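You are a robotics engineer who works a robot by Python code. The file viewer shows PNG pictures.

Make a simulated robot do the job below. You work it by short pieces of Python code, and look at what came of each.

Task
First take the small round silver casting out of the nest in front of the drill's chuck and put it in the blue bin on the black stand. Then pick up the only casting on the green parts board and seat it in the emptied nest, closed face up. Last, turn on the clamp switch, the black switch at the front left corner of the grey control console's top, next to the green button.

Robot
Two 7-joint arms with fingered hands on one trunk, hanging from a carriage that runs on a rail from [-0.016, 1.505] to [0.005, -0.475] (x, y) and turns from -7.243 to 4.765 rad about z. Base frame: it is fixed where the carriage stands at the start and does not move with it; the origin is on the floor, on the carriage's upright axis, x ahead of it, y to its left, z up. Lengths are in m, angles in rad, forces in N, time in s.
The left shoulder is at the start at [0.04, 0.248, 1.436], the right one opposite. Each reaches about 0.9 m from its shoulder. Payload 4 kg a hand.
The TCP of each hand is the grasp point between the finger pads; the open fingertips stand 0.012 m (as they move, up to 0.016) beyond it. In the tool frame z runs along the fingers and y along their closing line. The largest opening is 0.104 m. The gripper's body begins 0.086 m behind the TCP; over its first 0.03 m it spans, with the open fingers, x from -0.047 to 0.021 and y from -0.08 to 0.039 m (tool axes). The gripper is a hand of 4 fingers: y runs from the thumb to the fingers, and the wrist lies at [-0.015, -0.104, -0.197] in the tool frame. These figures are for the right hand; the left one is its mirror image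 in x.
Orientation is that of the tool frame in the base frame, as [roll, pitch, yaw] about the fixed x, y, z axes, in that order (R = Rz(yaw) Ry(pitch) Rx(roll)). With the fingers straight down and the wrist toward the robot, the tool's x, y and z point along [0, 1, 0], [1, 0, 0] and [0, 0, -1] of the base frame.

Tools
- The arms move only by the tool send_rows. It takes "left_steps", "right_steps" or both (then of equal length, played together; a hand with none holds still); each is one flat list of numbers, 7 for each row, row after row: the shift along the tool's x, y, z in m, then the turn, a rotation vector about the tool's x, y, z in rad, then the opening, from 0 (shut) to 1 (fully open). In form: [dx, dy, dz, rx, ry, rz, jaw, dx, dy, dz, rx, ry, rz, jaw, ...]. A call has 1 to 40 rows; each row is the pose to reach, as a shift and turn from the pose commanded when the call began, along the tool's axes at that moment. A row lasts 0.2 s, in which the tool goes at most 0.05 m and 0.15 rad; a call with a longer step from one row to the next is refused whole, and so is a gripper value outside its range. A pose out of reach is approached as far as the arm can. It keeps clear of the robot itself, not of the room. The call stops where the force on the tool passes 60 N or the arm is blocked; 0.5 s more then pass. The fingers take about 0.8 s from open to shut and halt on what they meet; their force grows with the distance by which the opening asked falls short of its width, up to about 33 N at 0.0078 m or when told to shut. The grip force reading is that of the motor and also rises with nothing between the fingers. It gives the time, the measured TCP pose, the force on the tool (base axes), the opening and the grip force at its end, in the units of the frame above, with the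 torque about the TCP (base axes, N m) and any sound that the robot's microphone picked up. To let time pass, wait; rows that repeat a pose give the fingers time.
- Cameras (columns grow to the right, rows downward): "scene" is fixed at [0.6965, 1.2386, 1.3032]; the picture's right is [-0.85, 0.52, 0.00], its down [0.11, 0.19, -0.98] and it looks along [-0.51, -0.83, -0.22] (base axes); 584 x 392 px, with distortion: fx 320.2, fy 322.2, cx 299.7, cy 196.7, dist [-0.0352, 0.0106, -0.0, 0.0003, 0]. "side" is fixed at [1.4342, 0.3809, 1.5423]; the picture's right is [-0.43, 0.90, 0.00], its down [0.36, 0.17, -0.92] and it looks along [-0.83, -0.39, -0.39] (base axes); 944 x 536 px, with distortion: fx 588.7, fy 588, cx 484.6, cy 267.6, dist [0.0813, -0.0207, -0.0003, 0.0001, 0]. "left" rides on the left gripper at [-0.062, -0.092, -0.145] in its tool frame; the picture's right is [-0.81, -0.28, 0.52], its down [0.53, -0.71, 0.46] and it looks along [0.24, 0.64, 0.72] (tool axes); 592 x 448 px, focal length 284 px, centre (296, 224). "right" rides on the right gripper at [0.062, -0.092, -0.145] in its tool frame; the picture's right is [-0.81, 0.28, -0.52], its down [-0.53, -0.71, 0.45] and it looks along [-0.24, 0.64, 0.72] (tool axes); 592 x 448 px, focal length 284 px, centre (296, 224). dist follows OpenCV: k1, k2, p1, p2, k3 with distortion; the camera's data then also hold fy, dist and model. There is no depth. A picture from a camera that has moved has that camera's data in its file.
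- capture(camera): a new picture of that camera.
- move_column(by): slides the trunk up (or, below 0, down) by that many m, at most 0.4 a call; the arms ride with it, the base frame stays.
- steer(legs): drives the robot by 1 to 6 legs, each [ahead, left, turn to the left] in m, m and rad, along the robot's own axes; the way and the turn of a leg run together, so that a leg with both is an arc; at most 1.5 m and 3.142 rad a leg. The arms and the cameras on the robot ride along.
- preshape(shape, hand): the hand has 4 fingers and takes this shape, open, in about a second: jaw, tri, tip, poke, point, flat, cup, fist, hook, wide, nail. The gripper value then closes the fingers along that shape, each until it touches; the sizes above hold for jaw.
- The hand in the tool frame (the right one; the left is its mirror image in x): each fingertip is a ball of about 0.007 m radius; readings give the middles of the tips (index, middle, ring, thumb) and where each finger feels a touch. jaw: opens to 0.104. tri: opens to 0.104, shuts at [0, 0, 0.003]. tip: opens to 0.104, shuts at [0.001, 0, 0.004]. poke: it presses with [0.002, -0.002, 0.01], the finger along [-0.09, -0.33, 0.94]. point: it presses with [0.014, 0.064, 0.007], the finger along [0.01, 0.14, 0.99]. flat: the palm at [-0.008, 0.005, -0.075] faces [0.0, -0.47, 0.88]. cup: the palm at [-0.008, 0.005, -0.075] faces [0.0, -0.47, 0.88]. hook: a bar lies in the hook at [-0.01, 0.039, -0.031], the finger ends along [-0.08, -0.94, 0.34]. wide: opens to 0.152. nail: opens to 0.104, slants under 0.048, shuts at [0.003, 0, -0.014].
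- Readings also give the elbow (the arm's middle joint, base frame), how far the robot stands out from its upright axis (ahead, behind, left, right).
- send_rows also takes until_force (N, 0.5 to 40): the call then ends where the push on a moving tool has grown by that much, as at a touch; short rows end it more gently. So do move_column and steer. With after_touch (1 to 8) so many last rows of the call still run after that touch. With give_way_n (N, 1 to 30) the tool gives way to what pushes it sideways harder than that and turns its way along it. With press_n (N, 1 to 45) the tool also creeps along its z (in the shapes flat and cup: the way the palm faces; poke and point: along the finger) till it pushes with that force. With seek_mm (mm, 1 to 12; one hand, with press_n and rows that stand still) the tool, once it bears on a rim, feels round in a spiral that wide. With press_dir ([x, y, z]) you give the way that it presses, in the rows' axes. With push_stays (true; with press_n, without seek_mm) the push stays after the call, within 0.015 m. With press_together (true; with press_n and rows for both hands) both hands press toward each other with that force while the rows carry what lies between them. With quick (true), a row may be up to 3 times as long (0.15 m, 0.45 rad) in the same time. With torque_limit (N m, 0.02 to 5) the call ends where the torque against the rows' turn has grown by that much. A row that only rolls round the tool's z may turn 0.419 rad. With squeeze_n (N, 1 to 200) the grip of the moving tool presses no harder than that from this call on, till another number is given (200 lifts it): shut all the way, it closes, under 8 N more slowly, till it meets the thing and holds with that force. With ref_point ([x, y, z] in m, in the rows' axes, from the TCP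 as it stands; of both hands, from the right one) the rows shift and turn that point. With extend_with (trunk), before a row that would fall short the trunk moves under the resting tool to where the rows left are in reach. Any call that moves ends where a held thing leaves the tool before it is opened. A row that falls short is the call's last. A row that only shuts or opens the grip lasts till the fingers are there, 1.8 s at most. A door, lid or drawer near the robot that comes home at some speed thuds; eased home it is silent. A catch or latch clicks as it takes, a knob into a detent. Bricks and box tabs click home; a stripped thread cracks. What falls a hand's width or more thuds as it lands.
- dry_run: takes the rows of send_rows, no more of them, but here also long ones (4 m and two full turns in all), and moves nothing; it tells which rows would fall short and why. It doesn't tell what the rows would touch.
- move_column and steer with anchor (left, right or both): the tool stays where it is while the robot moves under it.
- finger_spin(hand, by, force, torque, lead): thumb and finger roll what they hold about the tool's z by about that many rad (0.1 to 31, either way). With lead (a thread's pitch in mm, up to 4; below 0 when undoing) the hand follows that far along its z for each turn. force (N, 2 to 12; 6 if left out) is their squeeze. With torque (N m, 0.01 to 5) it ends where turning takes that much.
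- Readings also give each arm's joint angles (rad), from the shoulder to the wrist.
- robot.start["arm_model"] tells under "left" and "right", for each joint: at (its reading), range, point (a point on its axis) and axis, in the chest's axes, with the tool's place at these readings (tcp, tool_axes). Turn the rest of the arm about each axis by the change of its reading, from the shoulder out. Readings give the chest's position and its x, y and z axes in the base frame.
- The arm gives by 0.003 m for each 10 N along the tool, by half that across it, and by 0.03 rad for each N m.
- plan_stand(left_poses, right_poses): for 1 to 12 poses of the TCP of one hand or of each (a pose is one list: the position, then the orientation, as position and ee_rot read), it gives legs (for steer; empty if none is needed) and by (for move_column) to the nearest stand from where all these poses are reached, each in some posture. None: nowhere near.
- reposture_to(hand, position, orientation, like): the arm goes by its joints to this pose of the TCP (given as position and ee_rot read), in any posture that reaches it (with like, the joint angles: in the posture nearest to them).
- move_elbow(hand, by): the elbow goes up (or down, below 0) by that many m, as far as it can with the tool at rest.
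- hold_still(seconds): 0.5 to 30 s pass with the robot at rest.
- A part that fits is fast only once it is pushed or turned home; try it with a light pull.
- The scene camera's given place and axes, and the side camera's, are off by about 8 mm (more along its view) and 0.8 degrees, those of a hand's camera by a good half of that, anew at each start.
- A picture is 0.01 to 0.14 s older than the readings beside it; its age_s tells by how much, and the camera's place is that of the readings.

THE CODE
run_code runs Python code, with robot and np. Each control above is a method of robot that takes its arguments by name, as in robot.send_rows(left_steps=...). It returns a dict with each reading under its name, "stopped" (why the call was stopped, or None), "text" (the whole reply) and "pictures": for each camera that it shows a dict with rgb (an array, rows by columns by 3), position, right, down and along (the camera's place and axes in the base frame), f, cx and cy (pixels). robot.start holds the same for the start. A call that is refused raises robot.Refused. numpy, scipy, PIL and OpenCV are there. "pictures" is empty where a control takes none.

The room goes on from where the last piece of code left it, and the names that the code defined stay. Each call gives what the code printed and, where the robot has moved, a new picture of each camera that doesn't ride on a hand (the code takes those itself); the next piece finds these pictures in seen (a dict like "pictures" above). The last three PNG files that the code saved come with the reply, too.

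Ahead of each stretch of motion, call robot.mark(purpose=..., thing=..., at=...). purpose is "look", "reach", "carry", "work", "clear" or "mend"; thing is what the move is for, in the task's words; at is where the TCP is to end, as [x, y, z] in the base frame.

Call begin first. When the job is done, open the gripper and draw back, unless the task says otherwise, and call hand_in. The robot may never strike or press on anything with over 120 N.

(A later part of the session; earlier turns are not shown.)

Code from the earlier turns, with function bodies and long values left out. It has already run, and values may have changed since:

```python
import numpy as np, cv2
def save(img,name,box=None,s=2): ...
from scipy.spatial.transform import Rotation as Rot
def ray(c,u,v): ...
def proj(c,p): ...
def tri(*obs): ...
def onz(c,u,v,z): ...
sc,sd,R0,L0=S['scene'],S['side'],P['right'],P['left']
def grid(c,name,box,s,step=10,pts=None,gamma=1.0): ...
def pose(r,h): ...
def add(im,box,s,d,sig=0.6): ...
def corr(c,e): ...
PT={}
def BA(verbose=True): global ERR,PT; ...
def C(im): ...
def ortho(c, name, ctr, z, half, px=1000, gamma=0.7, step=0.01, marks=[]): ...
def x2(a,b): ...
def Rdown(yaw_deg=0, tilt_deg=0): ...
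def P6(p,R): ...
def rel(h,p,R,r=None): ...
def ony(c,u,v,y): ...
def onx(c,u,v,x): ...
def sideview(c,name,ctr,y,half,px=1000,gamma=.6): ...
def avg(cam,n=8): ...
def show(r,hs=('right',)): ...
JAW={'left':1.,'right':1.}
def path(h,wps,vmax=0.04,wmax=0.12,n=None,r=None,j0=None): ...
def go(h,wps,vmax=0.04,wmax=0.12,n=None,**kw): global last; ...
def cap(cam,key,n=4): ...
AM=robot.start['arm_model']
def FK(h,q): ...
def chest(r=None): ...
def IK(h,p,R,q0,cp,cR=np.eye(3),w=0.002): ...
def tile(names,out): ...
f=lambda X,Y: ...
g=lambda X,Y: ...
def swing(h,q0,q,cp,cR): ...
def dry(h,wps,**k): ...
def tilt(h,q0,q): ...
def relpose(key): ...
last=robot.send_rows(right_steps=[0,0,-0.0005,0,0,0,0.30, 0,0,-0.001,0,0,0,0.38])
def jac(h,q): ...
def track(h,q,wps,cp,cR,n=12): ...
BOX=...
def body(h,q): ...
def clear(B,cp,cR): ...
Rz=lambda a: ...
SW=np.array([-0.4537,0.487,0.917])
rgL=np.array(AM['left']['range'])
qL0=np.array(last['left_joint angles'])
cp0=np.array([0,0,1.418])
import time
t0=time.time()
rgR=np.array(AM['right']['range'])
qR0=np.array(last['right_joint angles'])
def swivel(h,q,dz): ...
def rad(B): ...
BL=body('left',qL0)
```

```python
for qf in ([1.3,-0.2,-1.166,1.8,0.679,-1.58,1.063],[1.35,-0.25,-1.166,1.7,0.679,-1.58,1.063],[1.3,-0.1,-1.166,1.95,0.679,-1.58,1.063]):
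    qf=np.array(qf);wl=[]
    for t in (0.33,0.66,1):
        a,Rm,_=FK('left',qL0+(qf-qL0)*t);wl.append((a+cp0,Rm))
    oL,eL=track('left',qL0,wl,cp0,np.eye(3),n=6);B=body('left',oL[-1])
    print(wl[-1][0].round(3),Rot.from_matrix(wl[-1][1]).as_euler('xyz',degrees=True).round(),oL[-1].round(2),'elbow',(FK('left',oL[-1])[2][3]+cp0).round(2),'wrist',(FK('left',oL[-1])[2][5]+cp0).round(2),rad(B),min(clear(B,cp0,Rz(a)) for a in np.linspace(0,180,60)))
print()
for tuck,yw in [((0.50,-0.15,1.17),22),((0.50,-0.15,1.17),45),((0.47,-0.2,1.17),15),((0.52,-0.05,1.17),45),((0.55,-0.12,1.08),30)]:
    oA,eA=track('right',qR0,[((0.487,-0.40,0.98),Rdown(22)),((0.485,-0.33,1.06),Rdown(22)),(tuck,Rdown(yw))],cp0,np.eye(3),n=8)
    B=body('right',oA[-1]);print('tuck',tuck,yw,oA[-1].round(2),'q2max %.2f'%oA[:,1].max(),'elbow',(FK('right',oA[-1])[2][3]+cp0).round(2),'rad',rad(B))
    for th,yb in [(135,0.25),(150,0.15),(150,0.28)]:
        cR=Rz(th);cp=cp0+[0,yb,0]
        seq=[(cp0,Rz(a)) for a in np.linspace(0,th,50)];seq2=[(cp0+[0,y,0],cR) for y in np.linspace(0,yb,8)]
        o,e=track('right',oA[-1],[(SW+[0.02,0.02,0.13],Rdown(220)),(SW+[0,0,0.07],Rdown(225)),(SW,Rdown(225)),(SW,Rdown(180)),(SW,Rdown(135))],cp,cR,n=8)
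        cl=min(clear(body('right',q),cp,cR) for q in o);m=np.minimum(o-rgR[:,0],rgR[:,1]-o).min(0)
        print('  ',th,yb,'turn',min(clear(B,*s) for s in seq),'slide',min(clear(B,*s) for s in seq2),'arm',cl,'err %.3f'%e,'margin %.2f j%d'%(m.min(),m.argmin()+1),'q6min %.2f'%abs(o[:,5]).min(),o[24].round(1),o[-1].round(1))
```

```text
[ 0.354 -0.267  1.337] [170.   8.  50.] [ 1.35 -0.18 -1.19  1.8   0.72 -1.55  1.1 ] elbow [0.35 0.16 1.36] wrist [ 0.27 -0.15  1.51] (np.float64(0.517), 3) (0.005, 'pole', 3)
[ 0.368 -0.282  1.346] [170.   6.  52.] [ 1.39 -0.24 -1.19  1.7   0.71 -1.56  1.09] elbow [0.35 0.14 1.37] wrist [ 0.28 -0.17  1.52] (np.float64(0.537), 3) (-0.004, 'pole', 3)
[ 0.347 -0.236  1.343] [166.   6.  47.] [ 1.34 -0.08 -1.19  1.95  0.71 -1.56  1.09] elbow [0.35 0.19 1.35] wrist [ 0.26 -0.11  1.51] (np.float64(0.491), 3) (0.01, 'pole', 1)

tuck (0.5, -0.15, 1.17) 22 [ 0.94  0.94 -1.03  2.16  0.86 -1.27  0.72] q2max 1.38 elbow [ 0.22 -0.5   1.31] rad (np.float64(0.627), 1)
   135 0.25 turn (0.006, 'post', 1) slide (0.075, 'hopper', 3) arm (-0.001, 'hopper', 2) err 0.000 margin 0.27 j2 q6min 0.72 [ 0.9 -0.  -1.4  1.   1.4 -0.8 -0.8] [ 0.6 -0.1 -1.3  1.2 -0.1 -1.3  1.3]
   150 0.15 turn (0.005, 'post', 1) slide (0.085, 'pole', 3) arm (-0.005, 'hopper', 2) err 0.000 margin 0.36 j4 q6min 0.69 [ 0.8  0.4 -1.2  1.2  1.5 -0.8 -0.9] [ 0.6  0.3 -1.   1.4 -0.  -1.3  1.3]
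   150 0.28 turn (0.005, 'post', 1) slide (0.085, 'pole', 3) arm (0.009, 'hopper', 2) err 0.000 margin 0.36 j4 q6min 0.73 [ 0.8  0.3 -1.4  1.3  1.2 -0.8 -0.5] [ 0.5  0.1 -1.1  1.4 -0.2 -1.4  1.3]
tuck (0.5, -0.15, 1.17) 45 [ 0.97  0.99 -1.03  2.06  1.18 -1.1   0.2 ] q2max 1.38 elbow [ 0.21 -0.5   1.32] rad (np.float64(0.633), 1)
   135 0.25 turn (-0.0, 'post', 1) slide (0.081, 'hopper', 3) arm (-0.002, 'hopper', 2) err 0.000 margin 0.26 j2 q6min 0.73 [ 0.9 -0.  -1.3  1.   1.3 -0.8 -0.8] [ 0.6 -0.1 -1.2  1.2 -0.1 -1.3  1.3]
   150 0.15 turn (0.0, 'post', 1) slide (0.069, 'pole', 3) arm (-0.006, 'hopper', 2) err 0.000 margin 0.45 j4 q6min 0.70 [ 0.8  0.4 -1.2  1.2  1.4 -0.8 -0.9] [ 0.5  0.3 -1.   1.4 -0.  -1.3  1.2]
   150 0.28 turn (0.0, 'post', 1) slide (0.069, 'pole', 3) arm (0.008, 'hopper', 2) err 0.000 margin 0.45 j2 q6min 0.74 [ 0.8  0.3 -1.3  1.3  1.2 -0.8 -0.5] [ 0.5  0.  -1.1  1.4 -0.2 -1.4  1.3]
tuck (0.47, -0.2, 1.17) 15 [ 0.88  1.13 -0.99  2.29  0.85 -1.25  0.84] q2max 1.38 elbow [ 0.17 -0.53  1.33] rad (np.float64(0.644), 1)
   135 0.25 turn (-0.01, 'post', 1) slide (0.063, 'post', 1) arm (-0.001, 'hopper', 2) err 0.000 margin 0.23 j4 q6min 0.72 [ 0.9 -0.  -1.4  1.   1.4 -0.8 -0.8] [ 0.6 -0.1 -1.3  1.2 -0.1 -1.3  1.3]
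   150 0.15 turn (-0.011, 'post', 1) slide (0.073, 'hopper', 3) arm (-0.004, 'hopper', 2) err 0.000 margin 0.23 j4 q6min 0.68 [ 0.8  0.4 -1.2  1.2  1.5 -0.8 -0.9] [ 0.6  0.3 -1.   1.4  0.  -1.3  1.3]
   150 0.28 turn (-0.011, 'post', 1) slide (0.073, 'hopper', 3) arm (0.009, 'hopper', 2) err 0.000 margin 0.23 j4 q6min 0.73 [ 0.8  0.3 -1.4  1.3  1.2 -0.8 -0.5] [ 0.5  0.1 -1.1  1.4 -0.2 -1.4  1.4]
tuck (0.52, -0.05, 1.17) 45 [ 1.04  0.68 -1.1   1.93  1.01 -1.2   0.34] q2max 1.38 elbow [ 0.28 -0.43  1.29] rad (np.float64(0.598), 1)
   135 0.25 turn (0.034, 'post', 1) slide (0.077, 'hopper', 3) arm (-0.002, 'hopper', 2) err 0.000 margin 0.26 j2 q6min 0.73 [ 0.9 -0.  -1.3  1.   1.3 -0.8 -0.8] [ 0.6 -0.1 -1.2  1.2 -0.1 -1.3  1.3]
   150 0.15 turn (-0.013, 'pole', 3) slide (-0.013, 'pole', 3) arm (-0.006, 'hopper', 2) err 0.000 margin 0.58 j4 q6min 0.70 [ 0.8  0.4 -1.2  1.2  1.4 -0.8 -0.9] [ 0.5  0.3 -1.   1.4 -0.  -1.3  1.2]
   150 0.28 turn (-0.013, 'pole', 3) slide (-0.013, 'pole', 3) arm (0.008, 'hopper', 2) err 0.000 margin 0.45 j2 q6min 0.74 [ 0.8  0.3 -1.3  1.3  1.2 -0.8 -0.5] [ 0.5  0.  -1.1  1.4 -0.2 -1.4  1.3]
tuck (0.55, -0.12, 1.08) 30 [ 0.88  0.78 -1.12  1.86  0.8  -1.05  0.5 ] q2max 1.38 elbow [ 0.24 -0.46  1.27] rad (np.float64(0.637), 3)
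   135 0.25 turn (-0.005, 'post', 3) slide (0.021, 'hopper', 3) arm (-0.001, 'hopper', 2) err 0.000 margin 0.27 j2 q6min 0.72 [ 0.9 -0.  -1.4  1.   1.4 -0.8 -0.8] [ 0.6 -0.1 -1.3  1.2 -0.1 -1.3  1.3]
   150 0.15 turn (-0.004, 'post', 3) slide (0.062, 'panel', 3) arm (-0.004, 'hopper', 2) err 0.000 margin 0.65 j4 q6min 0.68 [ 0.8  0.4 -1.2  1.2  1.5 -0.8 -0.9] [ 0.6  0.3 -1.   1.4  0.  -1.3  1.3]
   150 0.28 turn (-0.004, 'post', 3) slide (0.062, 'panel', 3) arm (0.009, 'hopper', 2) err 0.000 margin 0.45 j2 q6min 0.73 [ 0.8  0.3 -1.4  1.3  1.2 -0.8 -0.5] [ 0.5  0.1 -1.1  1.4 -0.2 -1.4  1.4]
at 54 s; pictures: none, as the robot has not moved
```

```python
for lp,lyw in [((0.60,0.14,1.25),0),((0.60,0.17,1.25),10),((0.58,0.12,1.25),-15)]:
    oL,eL=track('left',qL0,[(lp,Rdown(lyw))],cp0,np.eye(3),n=8);BL=body('left',oL[-1])
    print('left',lp,lyw,oL[-1].round(2),(FK('left',oL[-1])[2][3]+cp0).round(2),clear(BL,cp0,np.eye(3)),[clear(BL,cp0+[0,y,0],Rz(180)) for y in (0.2,0.25,0.3)])
print()
for tuck,yw,dz,dz2 in [((0.32,-0.42,1.18),22,0,0),((0.32,-0.42,1.18),45,0,0),((0.31,-0.36,1.18),30,0,0),((0.32,-0.25,1.18),30,0,0),((0.32,-0.25,1.06),30,0.12,0),((0.32,-0.32,1.07),30,0.11,0)]:
    oA,eA=track('right',qR0,[((0.487,-0.40,0.98),Rdown(22)),((0.42,(tuck[1]-0.4)/2,tuck[2]-0.04),Rdown((22+yw)/2)),(tuck,Rdown(yw))],cp0,np.eye(3),n=8)
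    B=body('right',oA[-1]);print('tuck',tuck,yw,dz,oA[-1].round(2),'err %.3f'%eA,'elbow',(FK('right',oA[-1])[2][3]+cp0).round(2),'rad',rad(B))
    for ya,yb in [(-0.3,0.2),(-0.3,0.27)]:
        cR=Rz(-180);cp=cp0+[0,yb,dz2]
        seq=[(cp0+[0,y,dz],np.eye(3)) for y in np.linspace(0,ya,6)]+[(cp0+[0,ya,dz],Rz(a)) for a in np.linspace(0,-180,60)]
        seq2=[(cp0+[0,y,dz],cR) for y in np.linspace(ya,yb,12)]
        o,e=track('right',oA[-1],[((-0.42,0.52,1.07),Rdown(220)),(SW+[0,0,0.07],Rdown(225)),(SW,Rdown(225)),(SW,Rdown(180)),(SW,Rdown(135))],cp,cR,n=10)
        cl=min(clear(body('right',q),cp,cR) for q in o);m=np.minimum(o-rgR[:,0],rgR[:,1]-o).min(0)
        print('  ',ya,yb,'turn',min(clear(B,*s) for s in seq),'slide',min(clear(B,*s) for s in seq2),'arm',cl,'err %.3f'%e,'margin %.2f j%d'%(m.min(),m.argmin()+1),'q6min %.2f'%abs(o[20:,5]).min(),'\n      ',o[30].round(2),o[40].round(2),o[-1].round(2))
```

```text
left (0.6, 0.14, 1.25) 0 [ 1.2   0.66 -1.05  1.81  0.8  -1.55  0.94] [0.3  0.43 1.33] (0.033, 'post', 1) [(0.101, 'pole', 3), (0.056, 'pole', 3), (0.02, 'pole', 3)]
left (0.6, 0.17, 1.25) 10 [ 1.2   0.69 -1.04  1.82  0.76 -1.63  1.07] [0.29 0.43 1.34] (0.034, 'post', 1) [(0.12, 'pole', 3), (0.075, 'pole', 3), (0.038, 'pole', 3)]
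left (0.58, 0.12, 1.25) -15 [ 1.19  0.69 -1.03  1.87  0.91 -1.45  0.74] [0.29 0.44 1.33] (0.035, 'post', 1) [(0.1, 'pole', 3), (0.05, 'pole', 3), (0.002, 'pole', 3)]

tuck (0.32, -0.42, 1.18) 22 0 [ 0.83  2.21 -1.22  2.42  1.82 -0.44 -0.24] err 0.000 elbow [-0.08 -0.53  1.54] rad (np.float64(0.617), 1)
   -0.3 0.2 turn (0.082, 'pole', 1) slide (0.031, 'pole', 3) arm (0.024, 'hopper', 2) err 0.000 margin 0.09 j4 q6min 0.45 
       [ 0.55  1.16 -1.2   1.75  1.25 -0.45 -0.28] [ 0.2   1.03 -0.86  1.93  0.24 -0.86  1.06] [ 0.16  0.73 -0.75  1.88 -0.01 -1.48  1.6 ]
   -0.3 0.27 turn (0.082, 'pole', 1) slide (0.031, 'pole', 3) arm (0.027, 'hopper', 2) err 0.000 margin 0.09 j4 q6min 0.55 
       [ 0.54  1.03 -1.18  1.81  0.94 -0.55  0.02] [ 0.22  0.85 -0.88  1.94  0.14 -1.02  1.06] [ 0.18  0.54 -0.78  1.84 -0.14 -1.59  1.57]
tuck (0.32, -0.42, 1.18) 45 0 [ 0.92  2.11 -1.25  2.28  2.2  -0.68 -0.92] err 0.000 elbow [-0.07 -0.54  1.51] rad (np.float64(0.631), 1)
   -0.3 0.2 turn (0.068, 'pole', 1) slide (0.039, 'panel', 3) arm (0.024, 'hopper', 2) err 0.000 margin 0.23 j4 q6min 0.45 
       [ 0.54  1.16 -1.18  1.75  1.25 -0.46 -0.28] [ 0.19  1.03 -0.84  1.93  0.24 -0.86  1.05] [ 0.15  0.72 -0.73  1.88 -0.02 -1.48  1.59]
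   -0.3 0.27 turn (0.068, 'pole', 1) slide (0.039, 'pole', 3) arm (0.026, 'hopper', 2) err 0.000 margin 0.19 j4 q6min 0.56 
       [ 0.51  1.03 -1.15  1.81  0.94 -0.56  0.  ] [ 0.2   0.84 -0.85  1.94  0.14 -1.02  1.04] [ 0.16  0.52 -0.75  1.84 -0.16 -1.59  1.55]
tuck (0.31, -0.36, 1.18) 30 0 [ 0.81  2.18 -1.17  2.51  1.71 -0.45 -0.17] err 0.014 elbow [-0.07 -0.53  1.54] rad (np.float64(0.62), 1)
   -0.3 0.2 turn (0.078, 'pole', 1) slide (0.037, 'pole', 3) arm (0.025, 'hopper', 2) err 0.000 margin 0.00 j4 q6min 0.45 
       [ 0.56  1.16 -1.2   1.75  1.25 -0.45 -0.28] [ 0.21  1.03 -0.86  1.93  0.24 -0.86  1.07] [ 0.17  0.73 -0.75  1.88 -0.01 -1.48  1.61]
   -0.3 0.27 turn (0.078, 'pole', 1) slide (0.037, 'pole', 3) arm (0.028, 'hopper', 2) err 0.000 margin 0.00 j4 q6min 0.54 
       [ 0.56  1.04 -1.2   1.81  0.94 -0.54  0.02] [ 0.23  0.86 -0.9   1.94  0.14 -1.02  1.07] [ 0.19  0.55 -0.79  1.84 -0.13 -1.59  1.59]
tuck (0.32, -0.25, 1.18) 30 0 [ 0.78  1.89 -1.02  2.51  1.12 -0.7   0.58] err 0.100 elbow [-0.   -0.56  1.48] rad (np.float64(0.65), 1)
   -0.3 0.2 turn (0.05, 'pole', 1) slide (-0.022, 'pole', 3) arm (0.024, 'hopper', 2) err 0.000 margin 0.00 j4 q6min 0.45 
       [ 0.55  1.16 -1.2   1.75  1.25 -0.45 -0.28] [ 0.2   1.03 -0.86  1.93  0.24 -0.86  1.06] [ 0.16  0.73 -0.75  1.88 -0.01 -1.48  1.6 ]
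   -0.3 0.27 turn (0.05, 'pole', 1) slide (-0.02, 'pole', 3) arm (0.029, 'hopper', 2) err 0.000 margin 0.00 j4 q6min 0.53 
       [ 0.57  1.04 -1.22  1.81  0.94 -0.53  0.04] [ 0.25  0.87 -0.92  1.94  0.14 -1.02  1.09] [ 0.2   0.56 -0.81  1.84 -0.12 -1.59  1.6 ]
tuck (0.32, -0.25, 1.06) 30 0.12 [ 0.5   1.63 -1.18  2.51  0.48 -0.64  0.86] err 0.010 elbow [ 0.06 -0.57  1.41] rad (np.float64(0.662), 1)
   -0.3 0.2 turn (0.038, 'pole', 1) slide (0.028, 'pole', 3) arm (0.022, 'hopper', 2) err 0.000 margin 0.00 j4 q6min 0.47 
       [ 0.51  1.15 -1.14  1.75  1.24 -0.47 -0.29] [ 0.16  1.01 -0.81  1.93  0.24 -0.87  1.03] [ 0.13  0.7  -0.69  1.88 -0.04 -1.48  1.56]
   -0.3 0.27 turn (0.038, 'pole', 1) slide (0.028, 'pole', 3) arm (0.028, 'hopper', 2) err 0.000 margin 0.00 j4 q6min 0.54 
       [ 0.56  1.04 -1.2   1.81  0.94 -0.54  0.03] [ 0.23  0.86 -0.9   1.94  0.14 -1.02  1.07] [ 0.19  0.55 -0.79  1.84 -0.13 -1.59  1.59]
tuck (0.32, -0.32, 1.07) 30 0.11 [ 0.58  1.84 -1.26  2.47  0.73 -0.39  0.62] err 0.000 elbow [ 0.02 -0.57  1.47] rad (np.float64(0.654), 1)
   -0.3 0.2 turn (0.045, 'pole', 1) slide (0.033, 'pole', 3) arm (0.021, 'hopper', 2) err 0.000 margin 0.05 j4 q6min 0.48 
       [ 0.47  1.14 -1.1   1.75  1.24 -0.49 -0.3 ] [ 0.13  0.99 -0.76  1.93  0.24 -0.87  1.  ] [ 0.1   0.68 -0.66  1.88 -0.06 -1.48  1.53]
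   -0.3 0.27 turn (0.045, 'pole', 1) slide (0.033, 'pole', 3) arm (0.027, 'hopper', 2) err 0.000 margin 0.05 j4 q6min 0.54 
       [ 0.55  1.03 -1.19  1.81  0.94 -0.54  0.02] [ 0.23  0.86 -0.89  1.94  0.14 -1.02  1.07] [ 0.18  0.54 -0.78  1.84 -0.14 -1.59  1.58]
at 54 s; pictures: none, as the robot has not moved
```

```python
robot.mark(purpose='clear',thing='casting in the nest',at=[0.315,-0.43,1.185])
wr=[((0.4885,-0.4,0.94),Rdown(22.5),.38),((0.483,-0.401,1.0),Rdown(26),.38),((0.42,-0.412,1.125),Rdown(34),.36),((0.315,-0.43,1.185),Rdown(42),.33)]
wl=[((0.60,0.16,1.25),Rdown(10),1.)]
rr=path('right',wr,vmax=0.034);n=len(rr)//7;rl=path('left',wl,n=n)
o,e=track('right',qR0,wr,cp0,np.eye(3),n=8);print(n,e,o[-1].round(2),abs(o[:,5]).min())
t=robot.dry_run(right_steps=rr,left_steps=rl)['text'];print(t)
if t.startswith('every'):
    last=robot.send_rows(right_steps=rr,left_steps=rl);JAW['right']=.33;show(last,('right','left'))
    c=cap('right','R21',4);grid(c,'a.png',(0,0,592,448),2,step=50,gamma=.7)
    s1=cap('side','sd21',8);grid(s1,'t1.png',(335,295,380,335),16,gamma=.5);grid(sd,'t2.png',(335,295,380,335),16,gamma=.5);tile(['t1.png','t2.png'],'b.png')
    u,v=proj(c,PT['ctop'])[0].astype(int);grid(c,'c.png',(u-30,v-30,u+30,v+30),14,gamma=.7)
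```

```text
13 7.72646595925999e-07 [ 0.93  2.15 -1.26  2.29  2.21 -0.67 -0.91] 0.337
every row is in reach
left fingertips at the last pose, as now bent (base frame): [[0.659, 0.165, 1.246], [0.657, 0.181, 1.245], [0.655, 0.198, 1.249], [0.543, 0.15, 1.248]]
right fingertips at the last pose, as now bent (base frame): [[0.336, -0.411, 1.182], [0.319, -0.439, 1.234], [0.328, -0.453, 1.242], [0.295, -0.448, 1.183]]
stopped: None t 57.0
right [0.3155, -0.4317, 1.1882] [3.141, 0.003, 2.306] F [0.6, 0.0, -0.6] M [0.04, 0.02, -0.02] gap 0.0345 grip 0.1
 tips [[0.0004, 0.0239, 0.0033], [-0.0091, -0.0045, -0.0478], [-0.0249, -0.0068, -0.0548], [-0.0003, -0.0248, 0.0025]] 
 q [0.93, 2.168, -1.258, 2.285, 2.232, -0.684, -0.922] elbow [-0.0752, -0.5326, 1.518]
left [0.6013, 0.1573, 1.2485] [3.14, 0.002, 1.742] F [-0.9, 0.2, -0.1] M [-0.01, 0.0, -0.02] gap 0.1037 grip 0.0
 tips [[-0.0059, 0.0579, 0.0025], [0.0114, 0.0583, 0.0039], [0.0282, 0.0601, -0.0002], [-0.0002, -0.0585, 0.0024]] 
 q [1.197, 0.644, -1.037, 1.806, 0.738, -1.642, 1.073] elbow [0.3004, 0.4252, 1.3296]
{"left joints allow a turn about the tool's z of": [2.793, -2.443], "right joints allow a turn about the tool's z of": [0.524, -2.094], 'trunk travel left (down, up)': [-0.54, 0.223], 'robot x, y, heading': [-0.0, -0.002, 0.004], 'stands out': [0.677, 0.153, 0.501, 0.602], 'chest position': [0.0001, 0.0007, 1.4176]}
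at 57 s; pictures: scene, side, t2.png, b.png, c.png
```

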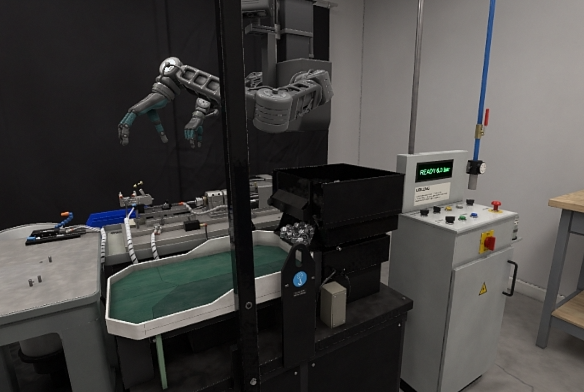

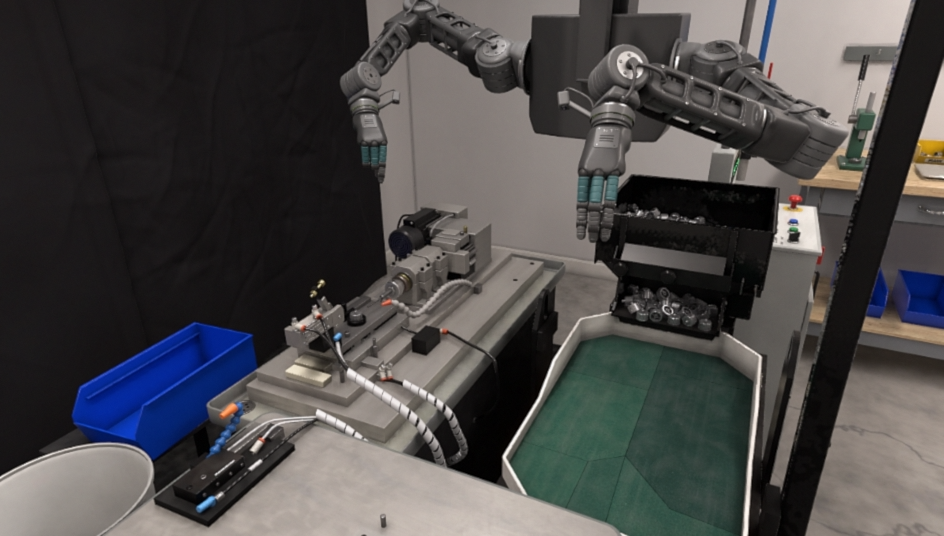

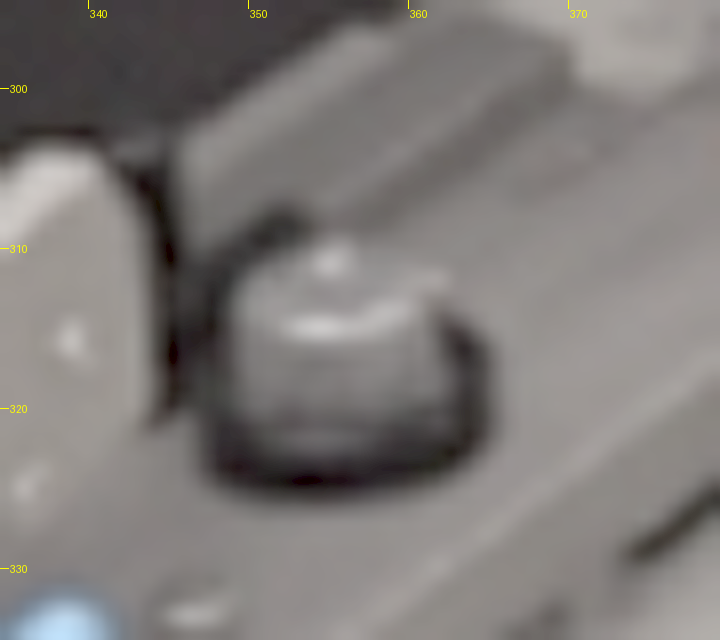

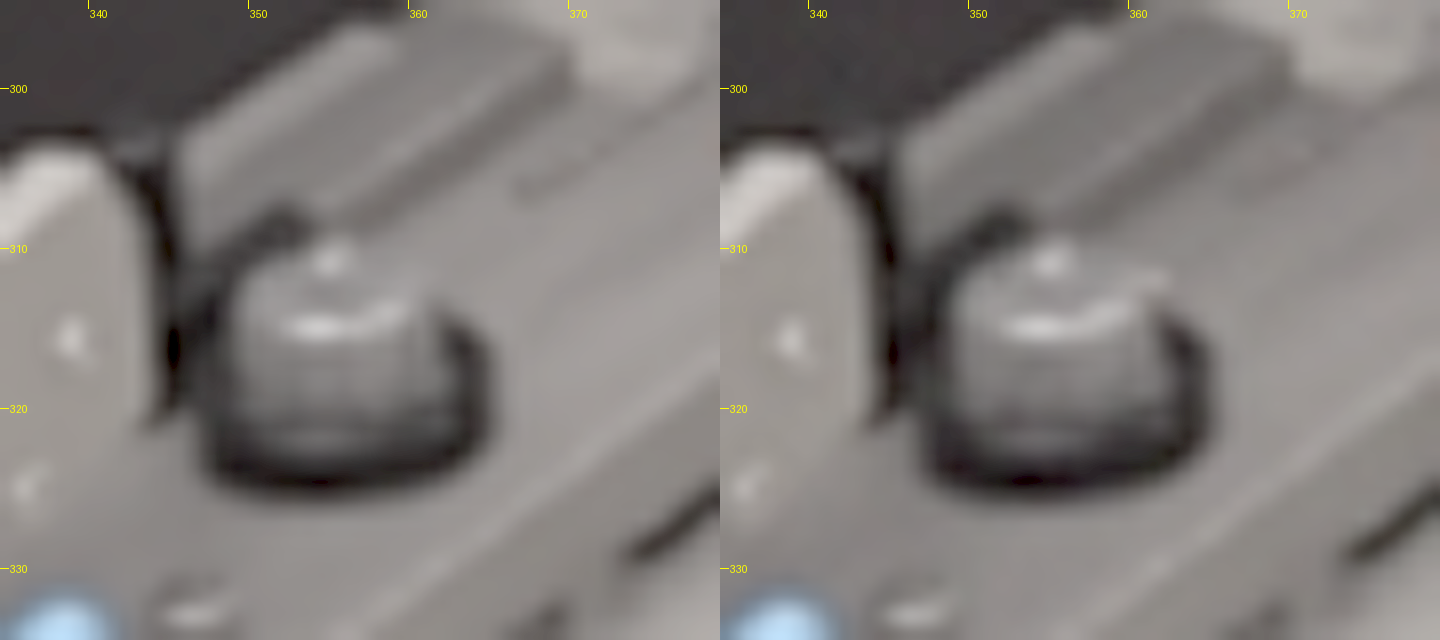

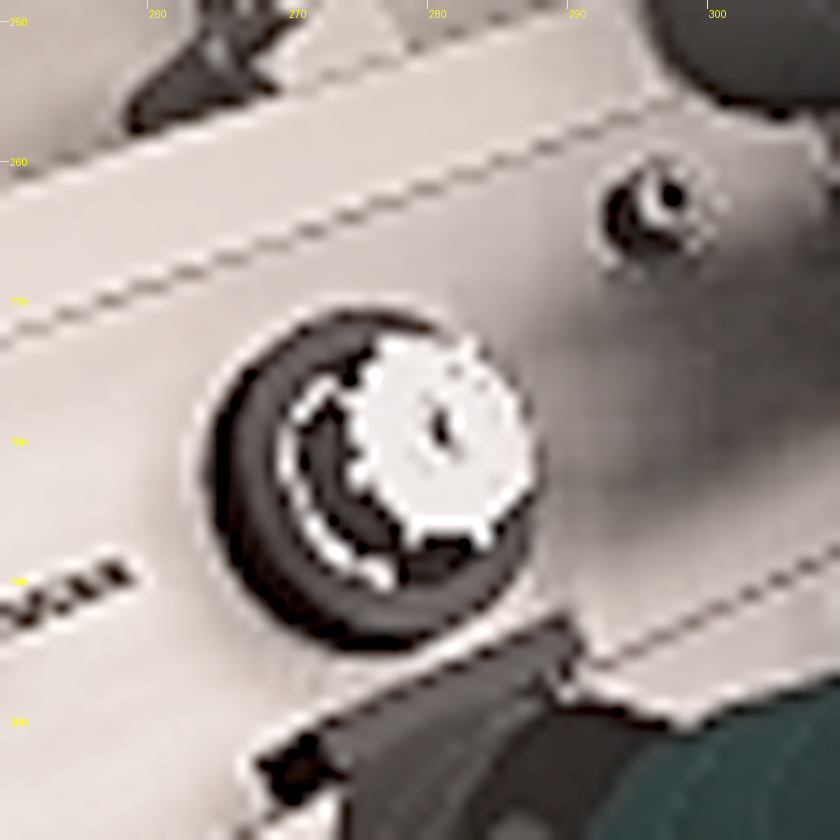

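```python
robot.mark(purpose='reach',thing='clamp switch',at=[-0.454,0.487,0.918])
last=robot.steer(legs=[[0.003,-0.285,0.0],[0.0,0.0,-3.14]]);show(last,('right','left'))
cp,cR=chest();print(cp,np.degrees(np.arctan2(cR[1,0],cR[0,0])))
BR=body('right',np.array(last['right_joint angles']));BL=body('left',np.array(last['left_joint angles']))
for y in np.linspace(cp[1],0.28,8): print(round(y,2),clear(BR,np.array([0,y,cp[2]]),cR),clear(BL,np.array([0,y,cp[2]]),cR))
c=cap('right','R22',4);grid(c,'a.png',(0,0,592,448),2,step=50,gamma=.7)
c=cap('left','L22',4);grid(c,'b.png',(0,0,592,448),2,step=50,gamma=.7)
```

```text
stopped: None t 66.3
right [-0.2771, 0.1649, 1.1872] [3.141, 0.002, -0.917] F [-0.1, -0.3, 0.1] M [-0.01, 0.02, 0.0] gap 0.0345 grip 0.1
 tips [[0.0004, 0.0239, 0.0033], [-0.0091, -0.0045, -0.0478], [-0.0249, -0.0068, -0.0548], [-0.0003, -0.0248, 0.0025]] 
 q [0.93, 2.166, -1.258, 2.283, 2.232, -0.686, -0.92] elbow [0.1229, 0.2316, 1.5182]
left [-0.609, -0.3973, 1.2482] [3.139, 0.0, -1.482] F [-0.3, -0.6, 0.1] M [0.03, 0.04, -0.01] gap 0.1037 grip 0.1
 tips [[-0.0059, 0.0579, 0.0025], [0.0114, 0.0583, 0.0039], [0.0282, 0.0601, -0.0002], [-0.0002, -0.0585, 0.0024]] 
 q [1.199, 0.642, -1.038, 1.805, 0.738, -1.644, 1.073] elbow [-0.3313, -0.6877, 1.3333]
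{'trunk travel left (down, up)': [-0.539, 0.224], 'robot x, y, heading': [0.0053, -0.2946, 3.07], 'stands out': [0.677, 0.153, 0.501, 0.603], 'chest position': [0.0036, -0.2916, 1.4162]}
[ 0.0036 -0.2916  1.4162] 175.5951422196712
-0.29 (0.089, 'panel', 3) (0.245, 'drill', 1)
-0.21 (0.069, 'panel', 3) (0.228, 'drill', 1)
-0.13 (0.071, 'panel', 3) (0.227, 'drill', 1)
-0.05 (0.092, 'hopper', 3) (0.227, 'drill', 1)
0.04 (0.11, 'hopper', 3) (0.224, 'pole', 3)
0.12 (0.155, 'hopper', 3) (0.146, 'pole', 3)
0.2 (0.216, 'hopper', 0) (0.073, 'pole', 3)
0.28 (0.234, 'hopper', 0) (0.03, 'pole', 3)
at 66 s; pictures: scene, side, a.png, b.png
```

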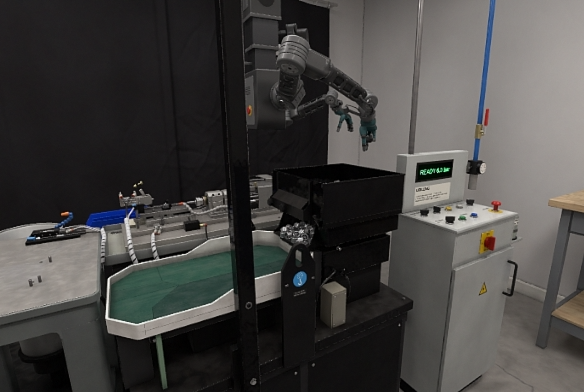

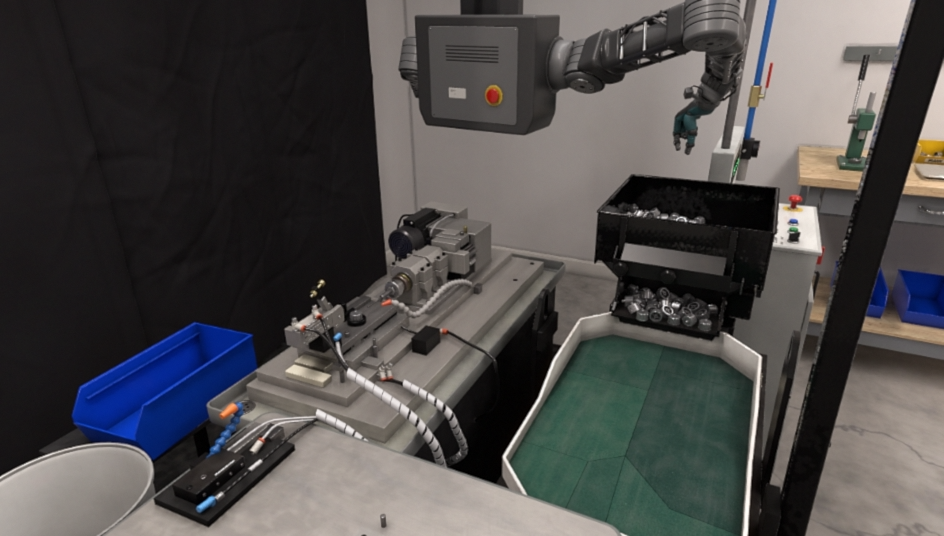

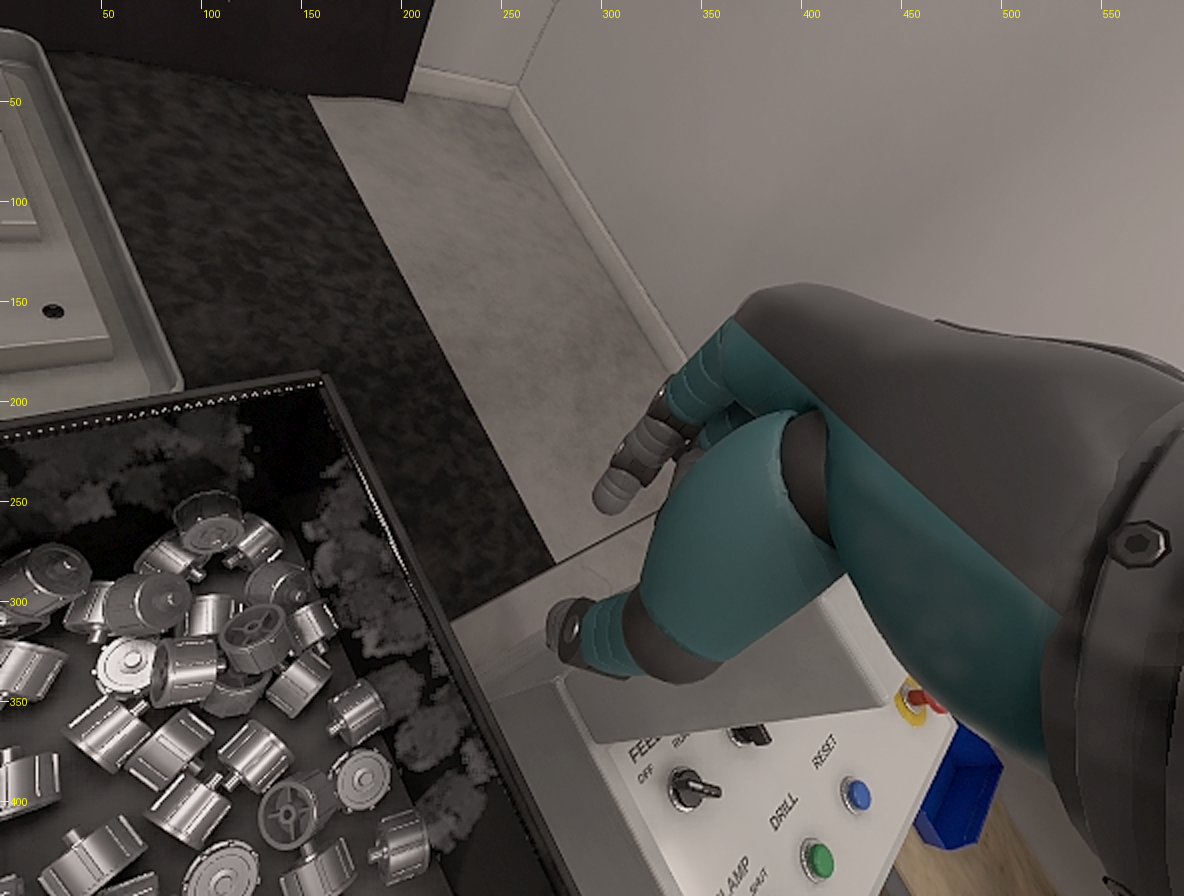

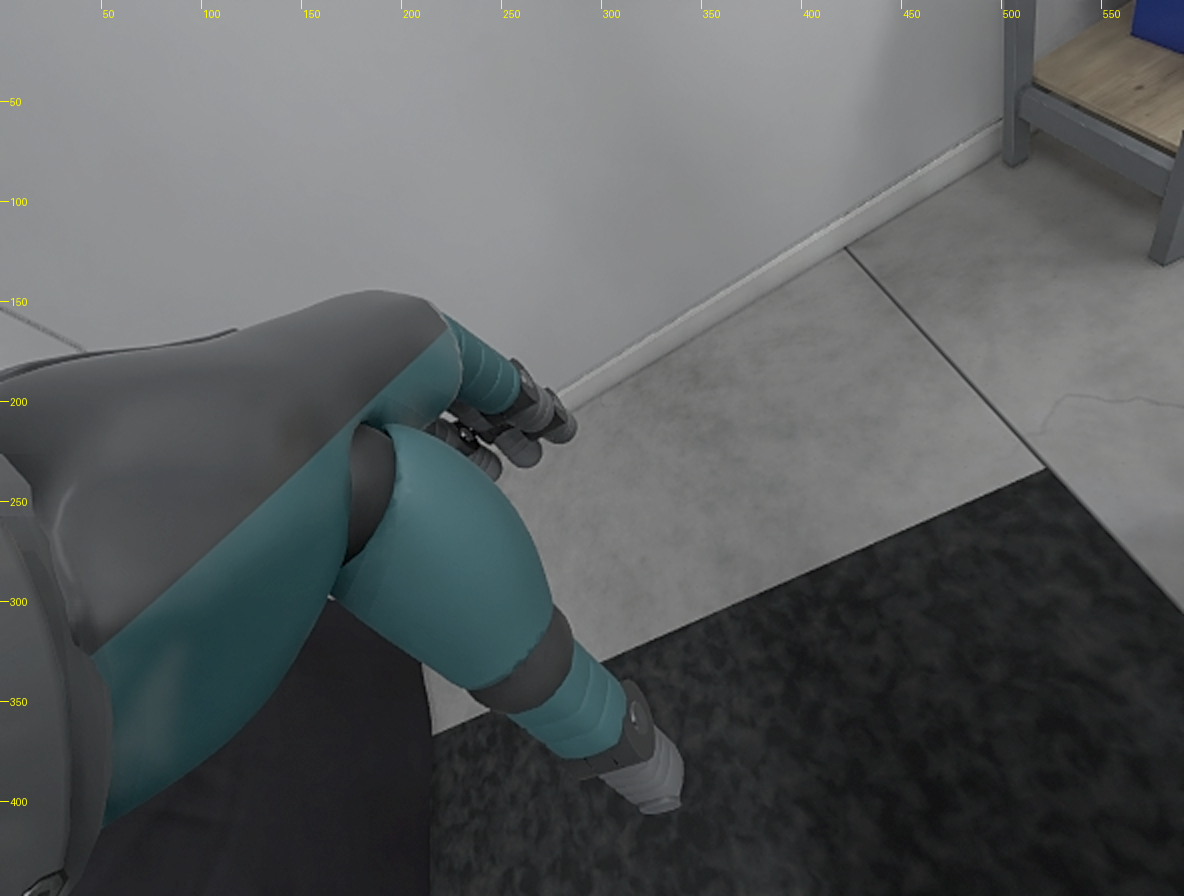

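```python
d=cR.T@np.array([-0.005,0.485,0]);print(d)
last=robot.steer(legs=[[float(d[0]),float(d[1]),0.0]]);show(last,('right','left'))
cp,cR=chest();print(cp,np.degrees(np.arctan2(cR[1,0],cR[0,0])))
c=cap('right','R23',6);grid(c,'a.png',(0,0,592,448),2,step=50,gamma=.7,pts=proj(c,[PT[k] for k in ['sw','green','blue','estop','ccor','hop3']]))
ortho(c,'b.png',(-0.5,0.44),0.898,0.14,step=.02,gamma=.7)
```

```text
[ 4.22330e-02 -4.83161e-01 -4.85000e-05]
stopped: None t 69.4
right [-0.2862, 0.649, 1.1885] [-3.141, 0.002, -0.908] F [-0.6, 0.0, -0.1] M [-0.01, -0.01, 0.03] gap 0.0345 grip 0.0
 tips [[0.0004, 0.0239, 0.0033], [-0.0091, -0.0045, -0.0478], [-0.0249, -0.0068, -0.0548], [-0.0003, -0.0248, 0.0025]] 
 q [0.93, 2.164, -1.257, 2.283, 2.232, -0.686, -0.92] elbow [0.1122, 0.7216, 1.5179]
left [-0.613, 0.0821, 1.2482] [3.14, -0.001, -1.471] F [-1.2, -0.3, 0.4] M [0.01, 0.01, -0.02] gap 0.1037 grip 0.0
 tips [[-0.0059, 0.0579, 0.0025], [0.0114, 0.0583, 0.0039], [0.0282, 0.0601, -0.0002], [-0.0002, -0.0585, 0.0024]] 
 q [1.199, 0.644, -1.038, 1.805, 0.738, -1.644, 1.073] elbow [-0.3319, -0.2071, 1.3339]
{'trunk travel left (down, up)': [-0.539, 0.224], 'robot x, y, heading': [-0.002, 0.1942, 3.076], 'stands out': [0.677, 0.153, 0.501, 0.603], 'chest position': [-0.0025, 0.1948, 1.4167]}
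[-0.0025  0.1948  1.4167] 176.27891915193516
at 69 s; pictures: scene, side, a.png, b.png
```

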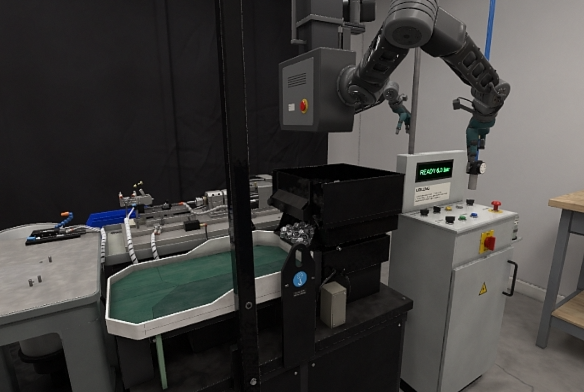

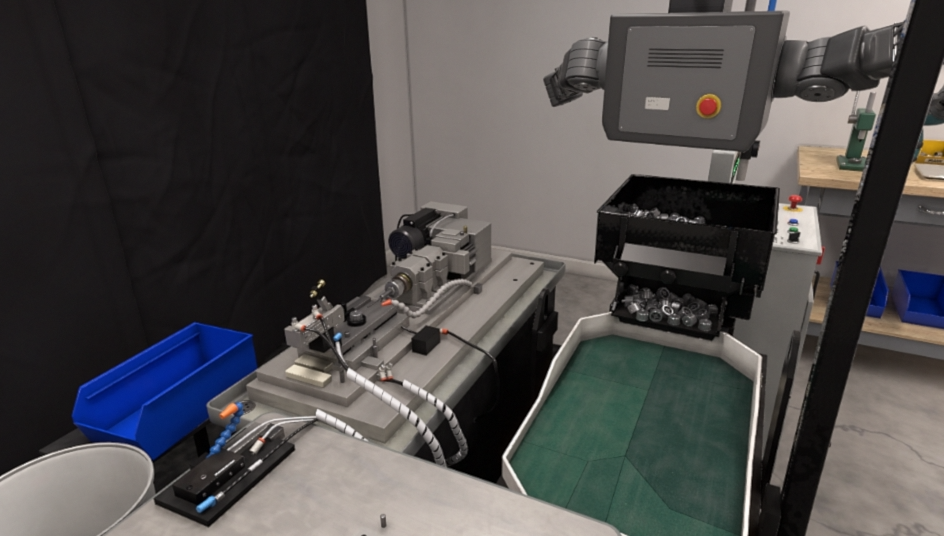

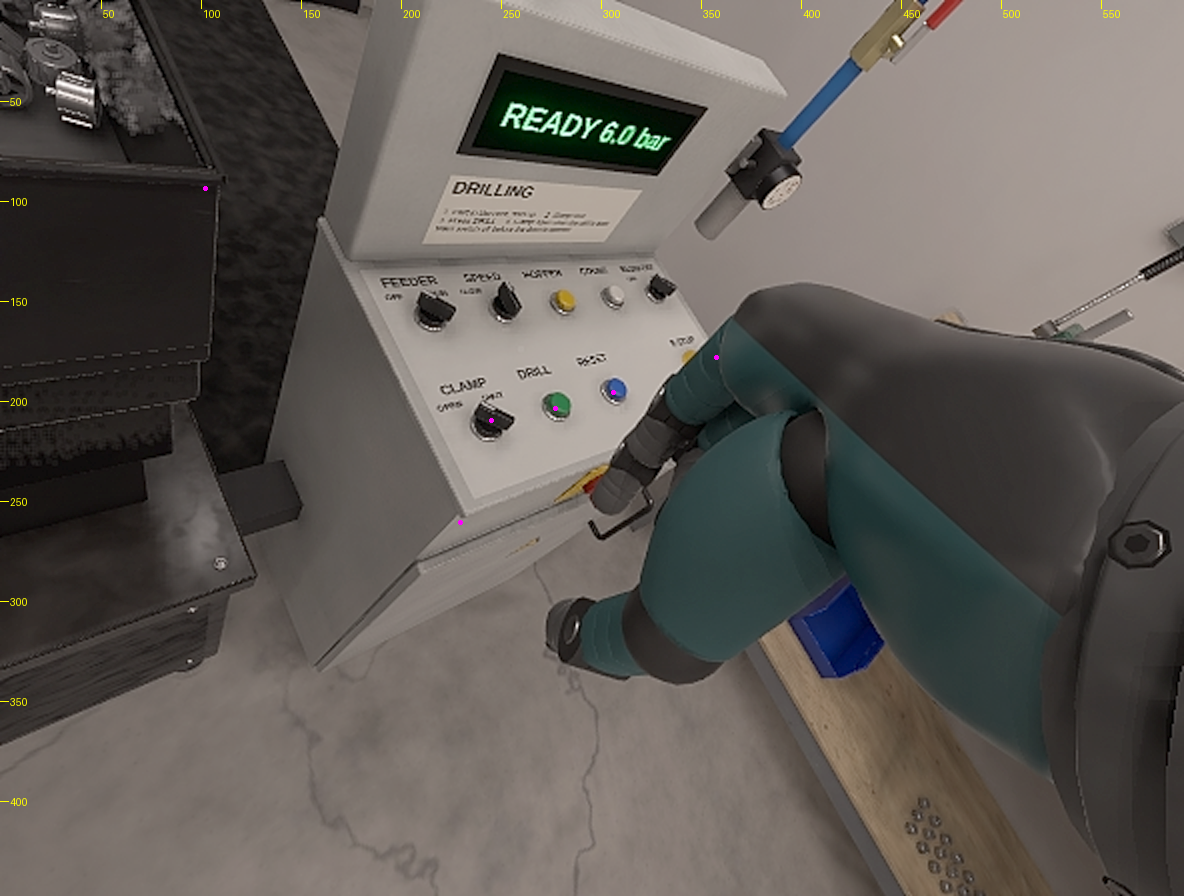

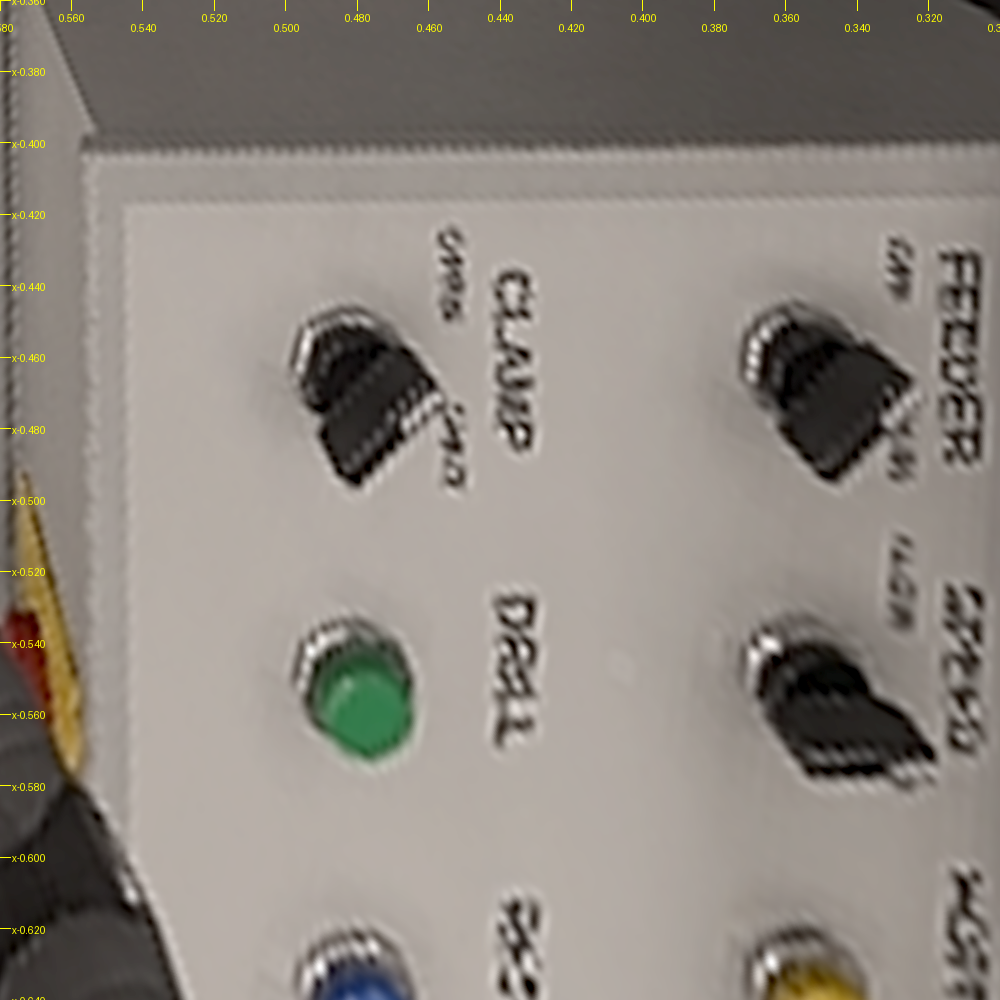

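```python
c=C('R23')
grid(c,'a.png',(205,80,330,130),10,gamma=.8)
grid(c,'b.png',(210,135,320,230),11,gamma=.6)
grid(C('R22'),'c.png',(305,350,445,448),8,gamma=.6)
```

```text
at 69 s; pictures: a.png, b.png, c.png
```

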